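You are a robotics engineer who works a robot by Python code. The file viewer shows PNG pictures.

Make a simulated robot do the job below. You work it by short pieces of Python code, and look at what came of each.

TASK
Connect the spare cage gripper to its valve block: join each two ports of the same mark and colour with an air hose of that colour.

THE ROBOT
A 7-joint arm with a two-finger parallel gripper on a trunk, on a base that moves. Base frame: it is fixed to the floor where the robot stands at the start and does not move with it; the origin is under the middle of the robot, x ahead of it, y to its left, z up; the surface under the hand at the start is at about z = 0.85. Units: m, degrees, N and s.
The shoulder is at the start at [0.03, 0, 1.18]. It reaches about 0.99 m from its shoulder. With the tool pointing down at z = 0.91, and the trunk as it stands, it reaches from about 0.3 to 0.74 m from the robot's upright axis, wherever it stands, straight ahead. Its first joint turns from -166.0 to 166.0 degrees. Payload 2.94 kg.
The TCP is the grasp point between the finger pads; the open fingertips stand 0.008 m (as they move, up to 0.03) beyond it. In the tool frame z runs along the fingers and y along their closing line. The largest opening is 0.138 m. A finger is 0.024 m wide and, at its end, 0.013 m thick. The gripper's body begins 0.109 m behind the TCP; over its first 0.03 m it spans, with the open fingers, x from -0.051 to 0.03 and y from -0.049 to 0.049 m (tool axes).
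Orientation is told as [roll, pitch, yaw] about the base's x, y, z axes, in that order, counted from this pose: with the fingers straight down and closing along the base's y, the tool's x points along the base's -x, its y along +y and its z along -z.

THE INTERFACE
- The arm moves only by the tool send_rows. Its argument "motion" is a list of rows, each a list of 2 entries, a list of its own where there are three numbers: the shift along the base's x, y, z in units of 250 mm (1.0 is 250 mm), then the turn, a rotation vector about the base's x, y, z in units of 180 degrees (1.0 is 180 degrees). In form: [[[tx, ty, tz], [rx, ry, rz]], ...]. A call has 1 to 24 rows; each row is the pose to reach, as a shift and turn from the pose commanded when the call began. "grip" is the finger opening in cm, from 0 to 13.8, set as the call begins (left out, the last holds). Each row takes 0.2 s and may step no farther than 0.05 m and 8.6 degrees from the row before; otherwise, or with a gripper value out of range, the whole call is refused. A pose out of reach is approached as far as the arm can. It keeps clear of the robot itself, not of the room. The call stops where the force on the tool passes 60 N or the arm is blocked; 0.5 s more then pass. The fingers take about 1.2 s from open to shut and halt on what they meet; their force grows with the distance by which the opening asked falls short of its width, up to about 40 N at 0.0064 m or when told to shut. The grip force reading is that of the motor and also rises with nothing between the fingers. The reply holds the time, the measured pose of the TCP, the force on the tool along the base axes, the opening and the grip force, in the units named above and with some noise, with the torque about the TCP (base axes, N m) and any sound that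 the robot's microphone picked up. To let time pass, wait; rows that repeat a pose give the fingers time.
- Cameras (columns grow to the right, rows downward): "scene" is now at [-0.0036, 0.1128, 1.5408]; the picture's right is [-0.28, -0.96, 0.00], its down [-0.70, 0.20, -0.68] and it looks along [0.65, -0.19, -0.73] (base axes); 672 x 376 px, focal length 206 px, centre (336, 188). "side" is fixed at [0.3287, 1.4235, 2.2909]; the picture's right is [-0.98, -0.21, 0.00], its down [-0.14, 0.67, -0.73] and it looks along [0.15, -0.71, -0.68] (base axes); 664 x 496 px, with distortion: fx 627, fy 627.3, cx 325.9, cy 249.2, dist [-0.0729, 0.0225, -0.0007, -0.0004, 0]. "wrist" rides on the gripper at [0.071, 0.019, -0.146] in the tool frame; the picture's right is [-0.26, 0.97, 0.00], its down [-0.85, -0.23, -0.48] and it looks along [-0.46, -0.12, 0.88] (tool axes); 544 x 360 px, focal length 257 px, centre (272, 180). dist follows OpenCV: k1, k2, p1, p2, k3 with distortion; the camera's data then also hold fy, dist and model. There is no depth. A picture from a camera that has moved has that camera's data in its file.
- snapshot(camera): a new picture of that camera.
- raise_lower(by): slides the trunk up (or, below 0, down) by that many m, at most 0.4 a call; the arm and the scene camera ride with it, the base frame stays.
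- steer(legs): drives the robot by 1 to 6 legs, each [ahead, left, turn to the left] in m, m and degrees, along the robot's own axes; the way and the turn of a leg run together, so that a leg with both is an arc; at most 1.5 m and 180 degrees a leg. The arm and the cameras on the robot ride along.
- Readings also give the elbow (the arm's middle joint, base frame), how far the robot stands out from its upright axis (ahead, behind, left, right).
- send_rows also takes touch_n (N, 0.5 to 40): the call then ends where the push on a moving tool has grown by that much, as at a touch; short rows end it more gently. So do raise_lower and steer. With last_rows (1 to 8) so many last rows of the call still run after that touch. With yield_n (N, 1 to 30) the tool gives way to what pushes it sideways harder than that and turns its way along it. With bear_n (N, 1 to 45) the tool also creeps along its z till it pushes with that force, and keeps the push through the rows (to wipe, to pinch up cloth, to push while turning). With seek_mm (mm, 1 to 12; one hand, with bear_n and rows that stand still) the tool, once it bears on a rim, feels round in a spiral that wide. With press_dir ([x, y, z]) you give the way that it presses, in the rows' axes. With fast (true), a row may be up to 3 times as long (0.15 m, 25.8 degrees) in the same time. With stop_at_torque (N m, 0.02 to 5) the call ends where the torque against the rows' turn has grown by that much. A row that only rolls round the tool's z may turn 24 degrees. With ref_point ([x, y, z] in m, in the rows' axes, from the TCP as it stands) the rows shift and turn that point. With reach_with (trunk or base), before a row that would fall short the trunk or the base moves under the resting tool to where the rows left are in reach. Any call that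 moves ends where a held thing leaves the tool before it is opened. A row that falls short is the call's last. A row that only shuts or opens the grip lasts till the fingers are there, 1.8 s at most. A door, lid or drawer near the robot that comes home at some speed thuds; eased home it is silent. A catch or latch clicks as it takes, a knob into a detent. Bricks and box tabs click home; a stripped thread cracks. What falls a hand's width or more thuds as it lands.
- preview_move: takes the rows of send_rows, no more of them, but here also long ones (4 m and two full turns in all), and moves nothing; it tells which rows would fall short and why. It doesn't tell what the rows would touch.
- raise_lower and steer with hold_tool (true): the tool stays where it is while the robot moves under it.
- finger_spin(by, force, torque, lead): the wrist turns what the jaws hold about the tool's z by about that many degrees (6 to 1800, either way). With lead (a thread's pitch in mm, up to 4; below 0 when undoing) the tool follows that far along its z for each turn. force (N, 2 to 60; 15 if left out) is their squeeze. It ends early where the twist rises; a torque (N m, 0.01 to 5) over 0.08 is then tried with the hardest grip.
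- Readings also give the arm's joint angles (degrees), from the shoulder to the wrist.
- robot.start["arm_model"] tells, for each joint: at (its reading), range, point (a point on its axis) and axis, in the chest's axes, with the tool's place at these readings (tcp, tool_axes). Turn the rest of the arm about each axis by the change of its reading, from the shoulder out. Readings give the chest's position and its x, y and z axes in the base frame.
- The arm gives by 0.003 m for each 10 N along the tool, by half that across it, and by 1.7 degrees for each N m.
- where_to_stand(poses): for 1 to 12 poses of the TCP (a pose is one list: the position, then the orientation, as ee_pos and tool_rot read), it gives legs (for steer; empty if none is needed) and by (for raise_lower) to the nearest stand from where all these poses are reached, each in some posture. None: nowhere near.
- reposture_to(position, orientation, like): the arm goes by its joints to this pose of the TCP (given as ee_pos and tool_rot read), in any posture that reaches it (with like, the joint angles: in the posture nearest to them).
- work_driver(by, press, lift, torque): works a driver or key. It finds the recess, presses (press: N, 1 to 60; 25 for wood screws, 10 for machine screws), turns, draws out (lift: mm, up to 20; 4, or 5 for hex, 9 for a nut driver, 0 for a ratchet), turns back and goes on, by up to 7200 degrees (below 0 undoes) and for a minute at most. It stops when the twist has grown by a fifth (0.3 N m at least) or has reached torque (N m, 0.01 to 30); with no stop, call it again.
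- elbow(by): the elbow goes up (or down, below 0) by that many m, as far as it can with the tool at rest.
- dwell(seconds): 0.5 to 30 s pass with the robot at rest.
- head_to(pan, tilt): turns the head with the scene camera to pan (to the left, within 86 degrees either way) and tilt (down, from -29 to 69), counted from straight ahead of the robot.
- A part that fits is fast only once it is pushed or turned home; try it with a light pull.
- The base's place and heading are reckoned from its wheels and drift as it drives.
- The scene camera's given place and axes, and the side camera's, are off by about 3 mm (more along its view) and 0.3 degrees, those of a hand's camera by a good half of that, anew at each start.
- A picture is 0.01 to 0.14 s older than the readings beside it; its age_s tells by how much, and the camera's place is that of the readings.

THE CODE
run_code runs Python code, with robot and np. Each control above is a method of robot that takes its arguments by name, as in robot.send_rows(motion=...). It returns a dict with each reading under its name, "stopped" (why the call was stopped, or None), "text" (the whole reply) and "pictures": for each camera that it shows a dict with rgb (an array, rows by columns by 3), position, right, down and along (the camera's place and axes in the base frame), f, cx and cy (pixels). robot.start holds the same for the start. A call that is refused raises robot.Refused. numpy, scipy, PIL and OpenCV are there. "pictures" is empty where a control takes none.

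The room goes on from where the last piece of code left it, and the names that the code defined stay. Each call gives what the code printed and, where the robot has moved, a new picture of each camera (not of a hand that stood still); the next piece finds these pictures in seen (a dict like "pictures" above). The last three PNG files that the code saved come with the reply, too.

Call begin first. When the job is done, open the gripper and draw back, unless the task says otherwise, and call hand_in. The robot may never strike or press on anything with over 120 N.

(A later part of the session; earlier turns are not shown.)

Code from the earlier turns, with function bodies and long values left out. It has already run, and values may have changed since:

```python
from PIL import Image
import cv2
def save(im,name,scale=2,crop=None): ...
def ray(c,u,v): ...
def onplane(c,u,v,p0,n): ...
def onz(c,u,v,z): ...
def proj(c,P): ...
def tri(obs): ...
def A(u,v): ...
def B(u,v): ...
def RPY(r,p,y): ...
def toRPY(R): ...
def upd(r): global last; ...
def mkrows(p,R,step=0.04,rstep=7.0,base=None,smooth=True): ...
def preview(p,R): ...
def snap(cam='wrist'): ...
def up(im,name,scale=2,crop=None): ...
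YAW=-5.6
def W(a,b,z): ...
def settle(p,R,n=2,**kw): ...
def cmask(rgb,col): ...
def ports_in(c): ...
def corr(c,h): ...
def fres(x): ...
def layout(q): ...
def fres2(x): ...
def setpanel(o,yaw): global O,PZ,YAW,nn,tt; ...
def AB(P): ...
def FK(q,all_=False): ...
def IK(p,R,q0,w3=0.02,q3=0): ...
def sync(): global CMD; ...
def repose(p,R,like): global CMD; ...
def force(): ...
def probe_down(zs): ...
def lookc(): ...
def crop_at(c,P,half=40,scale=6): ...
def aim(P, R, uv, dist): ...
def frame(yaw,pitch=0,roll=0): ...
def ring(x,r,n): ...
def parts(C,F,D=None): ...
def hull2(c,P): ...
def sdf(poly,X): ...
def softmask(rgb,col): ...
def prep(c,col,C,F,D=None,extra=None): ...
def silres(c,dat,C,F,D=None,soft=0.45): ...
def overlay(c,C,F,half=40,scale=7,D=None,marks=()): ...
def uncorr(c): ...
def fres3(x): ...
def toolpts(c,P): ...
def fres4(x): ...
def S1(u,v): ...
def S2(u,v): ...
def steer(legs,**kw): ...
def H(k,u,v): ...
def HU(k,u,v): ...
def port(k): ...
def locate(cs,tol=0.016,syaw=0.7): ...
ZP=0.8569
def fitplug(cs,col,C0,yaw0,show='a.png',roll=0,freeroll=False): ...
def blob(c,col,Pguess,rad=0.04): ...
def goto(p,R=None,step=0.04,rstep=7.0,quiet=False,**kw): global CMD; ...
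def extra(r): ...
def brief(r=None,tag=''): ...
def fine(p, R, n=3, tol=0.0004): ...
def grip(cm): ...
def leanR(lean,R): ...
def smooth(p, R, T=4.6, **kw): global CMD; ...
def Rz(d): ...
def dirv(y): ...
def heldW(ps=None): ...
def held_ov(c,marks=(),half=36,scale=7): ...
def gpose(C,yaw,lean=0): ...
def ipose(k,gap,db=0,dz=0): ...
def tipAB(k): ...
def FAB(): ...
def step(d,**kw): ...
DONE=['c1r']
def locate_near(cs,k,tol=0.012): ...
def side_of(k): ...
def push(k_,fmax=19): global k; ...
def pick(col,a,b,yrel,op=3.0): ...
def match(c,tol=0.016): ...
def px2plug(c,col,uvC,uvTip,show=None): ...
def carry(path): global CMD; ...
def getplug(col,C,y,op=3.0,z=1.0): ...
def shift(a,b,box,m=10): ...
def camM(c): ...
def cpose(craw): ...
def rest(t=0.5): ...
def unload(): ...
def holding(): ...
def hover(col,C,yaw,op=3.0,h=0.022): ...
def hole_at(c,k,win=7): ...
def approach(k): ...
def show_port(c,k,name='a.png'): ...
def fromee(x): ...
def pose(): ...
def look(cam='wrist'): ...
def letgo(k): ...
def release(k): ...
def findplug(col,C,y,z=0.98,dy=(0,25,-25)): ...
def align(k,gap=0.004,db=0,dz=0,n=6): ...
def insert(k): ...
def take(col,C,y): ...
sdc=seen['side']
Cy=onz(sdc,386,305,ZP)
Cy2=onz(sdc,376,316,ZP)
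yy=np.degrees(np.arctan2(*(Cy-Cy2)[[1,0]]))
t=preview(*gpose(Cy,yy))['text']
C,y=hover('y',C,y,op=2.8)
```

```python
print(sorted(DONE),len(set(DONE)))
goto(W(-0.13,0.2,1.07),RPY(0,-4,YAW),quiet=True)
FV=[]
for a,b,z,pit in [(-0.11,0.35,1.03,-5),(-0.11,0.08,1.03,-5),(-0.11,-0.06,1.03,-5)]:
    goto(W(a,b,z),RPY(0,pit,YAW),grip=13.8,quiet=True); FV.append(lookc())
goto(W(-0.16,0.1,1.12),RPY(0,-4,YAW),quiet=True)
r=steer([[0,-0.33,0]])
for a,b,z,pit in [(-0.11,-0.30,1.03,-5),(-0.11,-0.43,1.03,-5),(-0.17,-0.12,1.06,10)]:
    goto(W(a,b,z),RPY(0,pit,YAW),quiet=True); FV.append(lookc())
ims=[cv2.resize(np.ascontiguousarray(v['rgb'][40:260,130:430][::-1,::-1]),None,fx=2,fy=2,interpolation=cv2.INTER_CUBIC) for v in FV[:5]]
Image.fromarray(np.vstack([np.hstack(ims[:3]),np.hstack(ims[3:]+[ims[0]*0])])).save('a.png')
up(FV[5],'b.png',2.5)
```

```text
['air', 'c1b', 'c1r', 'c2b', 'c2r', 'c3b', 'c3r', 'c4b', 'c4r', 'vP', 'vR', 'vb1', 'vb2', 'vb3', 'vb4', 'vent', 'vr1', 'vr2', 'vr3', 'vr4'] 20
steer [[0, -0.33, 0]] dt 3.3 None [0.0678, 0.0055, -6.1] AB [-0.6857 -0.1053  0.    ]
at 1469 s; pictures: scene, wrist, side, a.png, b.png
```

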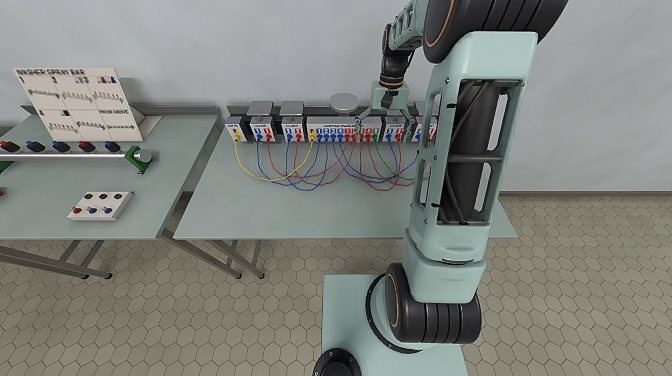

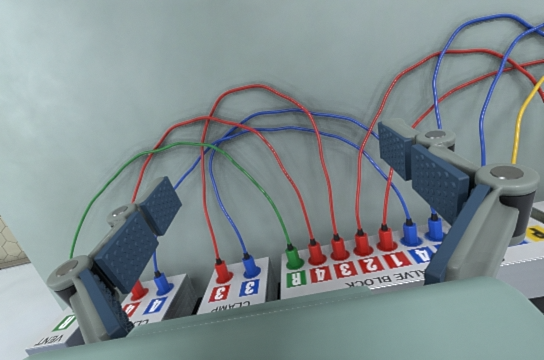

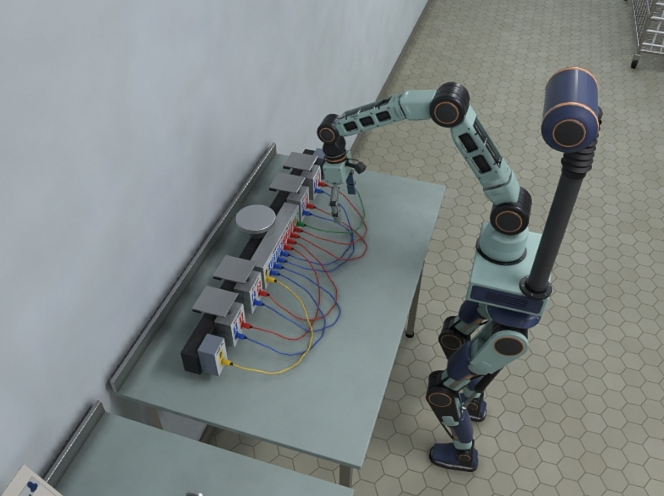

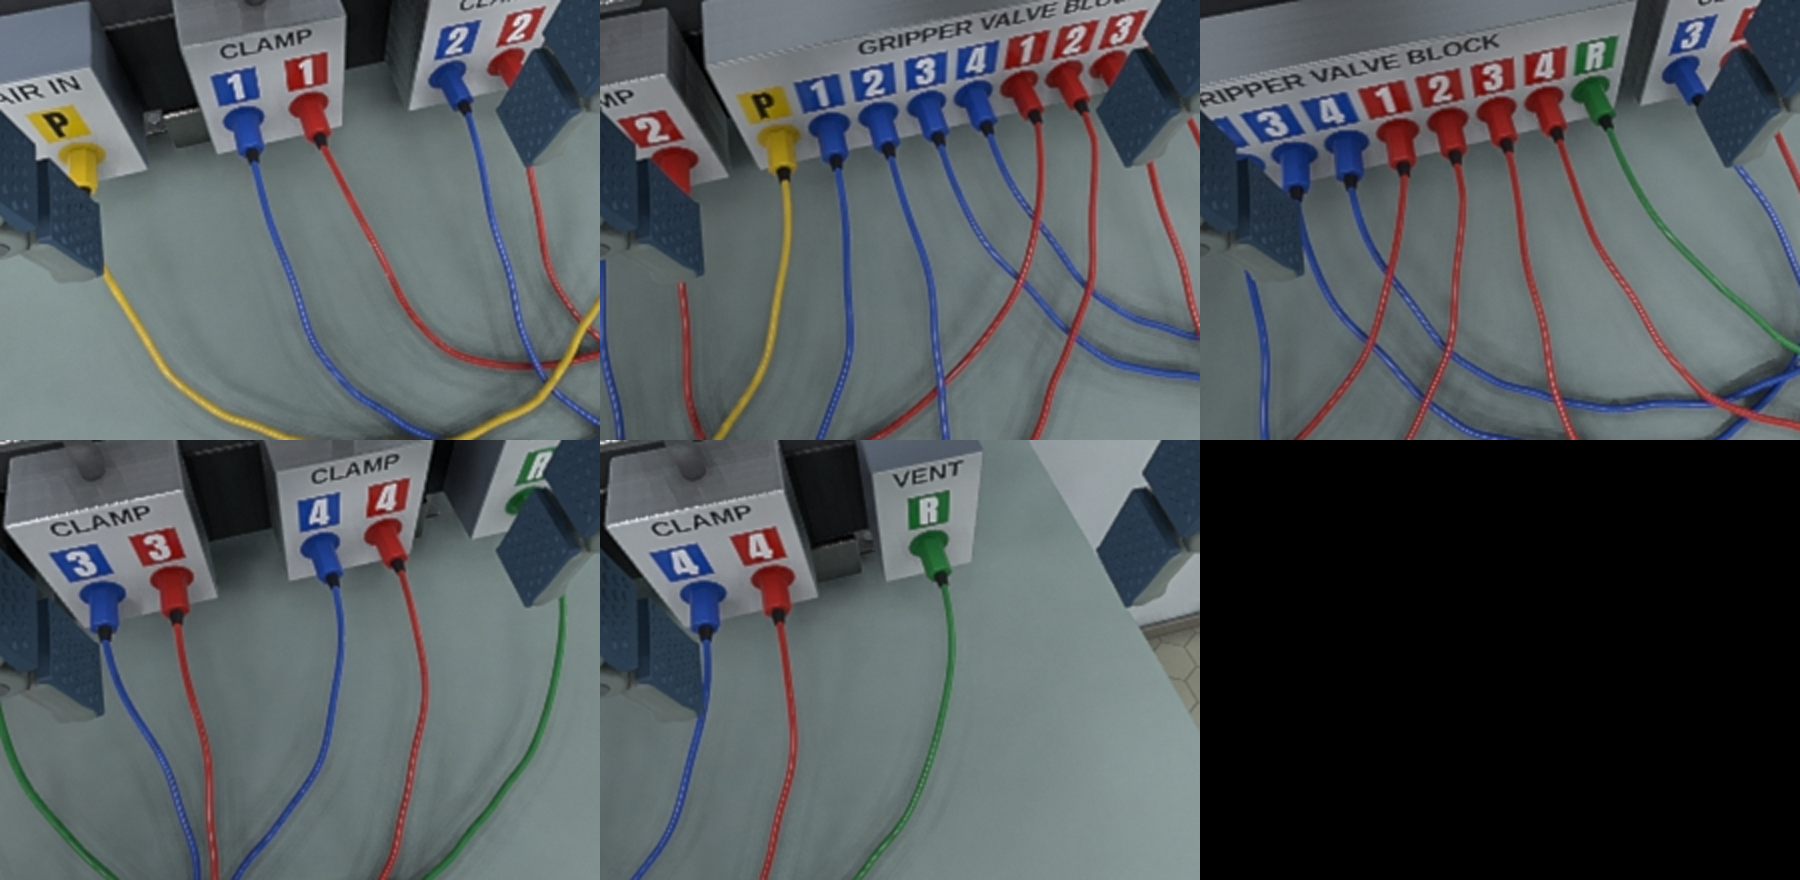

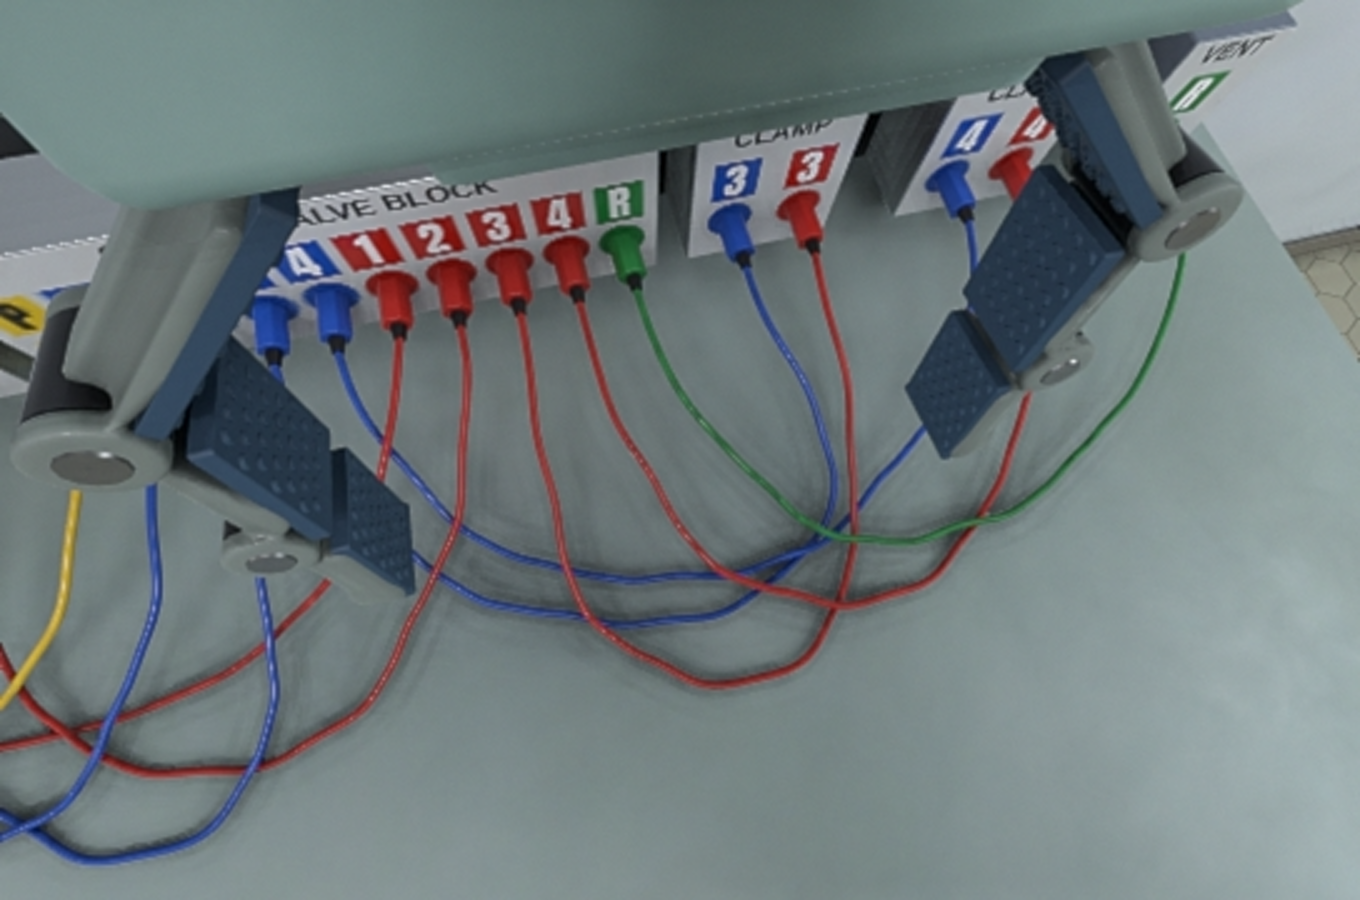

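```python
X=onz(FV[5],543-815/2.5,359-545/2.5,0.86); print(AB(X))
c=FV[5]; R=RPY(0,15,YAW)
p=aim(X,R,(272,90),0.24); print(AB(p)); assert p[2]>0.955
goto(p,R,quiet=True); cx=lookc(); up(cx,'a.png',4,(130,10,410,180))
goto(W(-0.26,-0.15,1.2),RPY(0,0,YAW),quiet=True)
r=steer([[-0.06,0,0]])
goto(W(-0.36,-0.36,1.25),RPY(0,0,YAW)); rest(2)
upd(robot.head_to(pan=5,tilt=50)); save(snap('scene'),'b.png',4,(200,100,500,240))
```

```text
[-0.1759 -0.2085  0.86  ]
[-0.1203 -0.2175  0.9402]
Traceback (most recent call last):
  File "code86", line 4, in <module>
    p=aim(X,R,(272,90),0.24); print(AB(p)); assert p[2]>0.955
                                                   ^^^^^^^^^^
AssertionError
at 1469 s; pictures: none, as the robot has not moved
```

```python
p=aim(X,R,(272,90),0.275); print(AB(p)); assert p[2]>0.965
goto(p,R,quiet=True); cx=lookc(); up(cx,'a.png',4,(130,10,410,180))
goto(W(-0.2,-0.2,1.1),RPY(0,0,YAW),quiet=True)
goto(W(-0.32,-0.38,1.25),RPY(0,0,YAW))
r=steer([[-0.07,0,0]]); rest(2)
upd(robot.head_to(pan=5,tilt=50)); save(snap('scene'),'b.png',4,(200,100,500,240))
```

```text
[-0.1166 -0.2161  0.975 ]
 t 1474.5 ab [-0.3196 -0.3807  1.2503] rot [0.1, 0.0, -5.8] F [-0.3, -0.9, 0.3] op 0.1376 ff 0.0 q [28, 7, -12, 89, 1, 83, -40]
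steer [[-0.07, 0, 0]] dt 1.6 None [-0.0038, 0.0115, -6.2] AB [-0.7576 -0.1067  0.    ]
at 1480 s; pictures: scene, wrist, side, a.png, b.png
```

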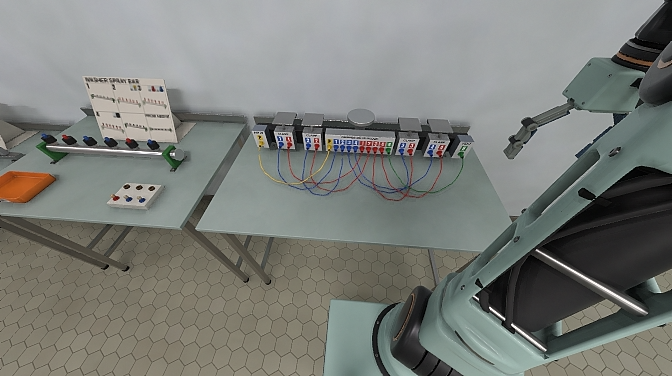

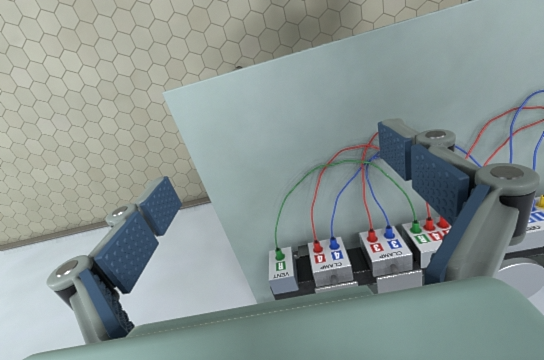

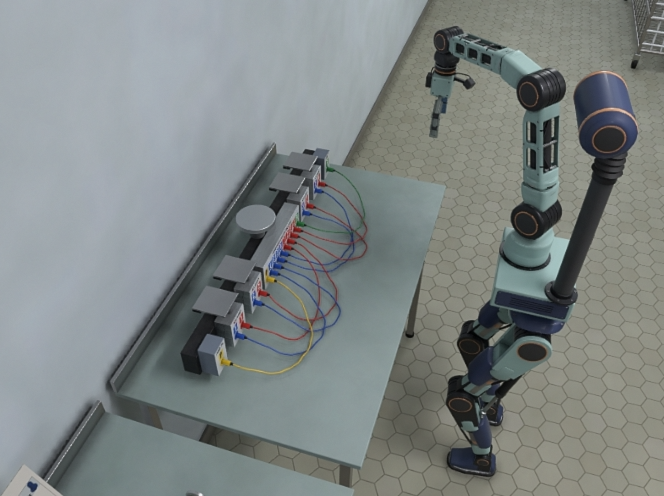

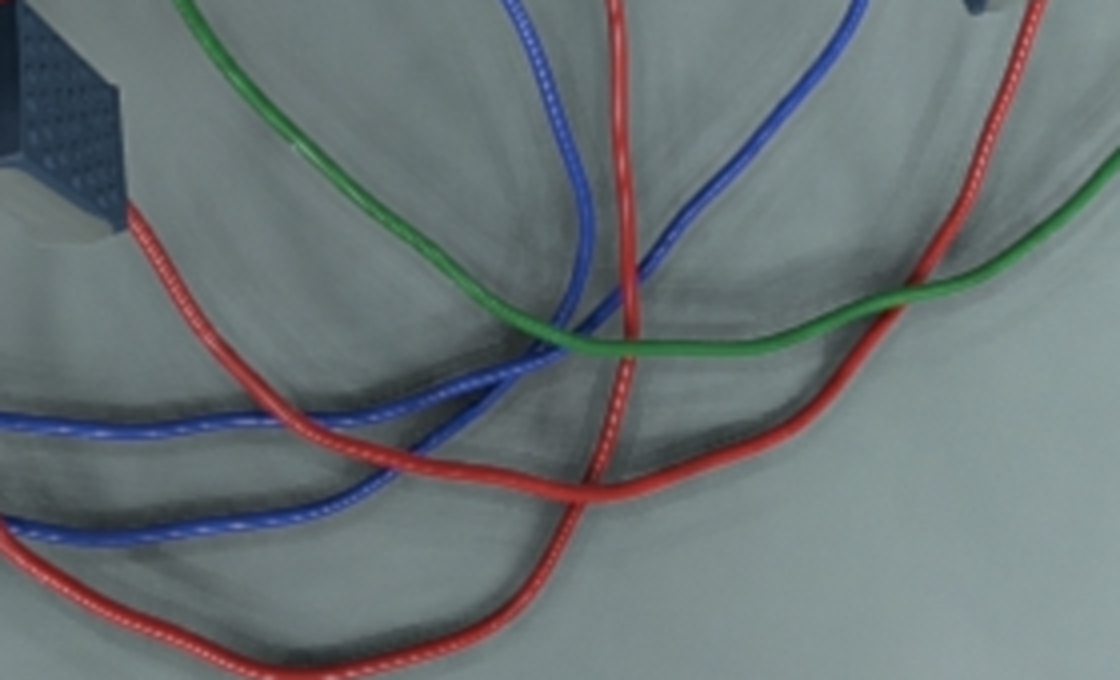

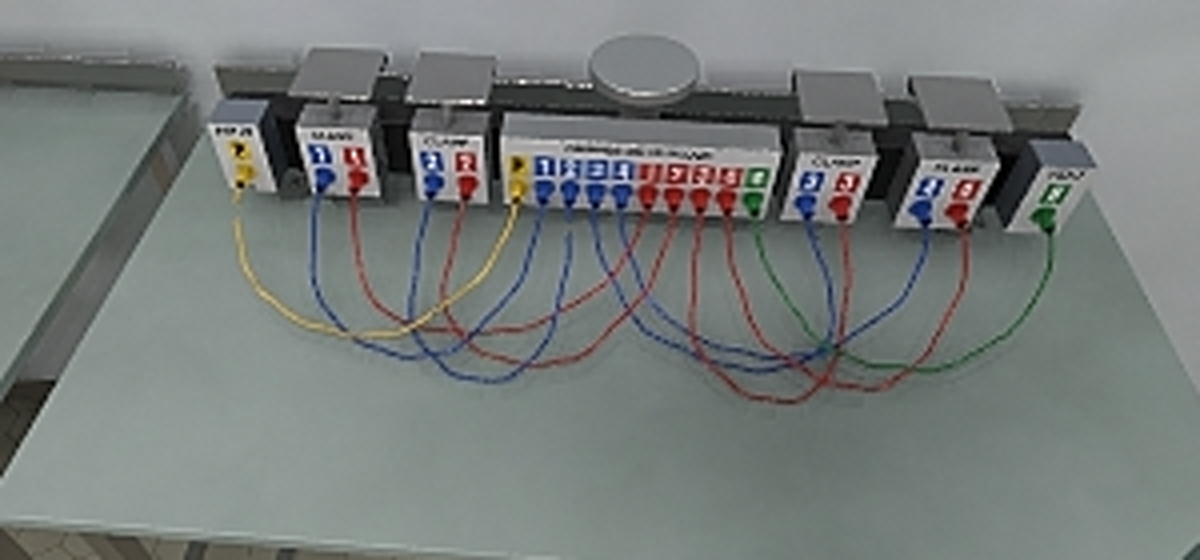

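Request:
hand_in()

```text
Handed in.
```

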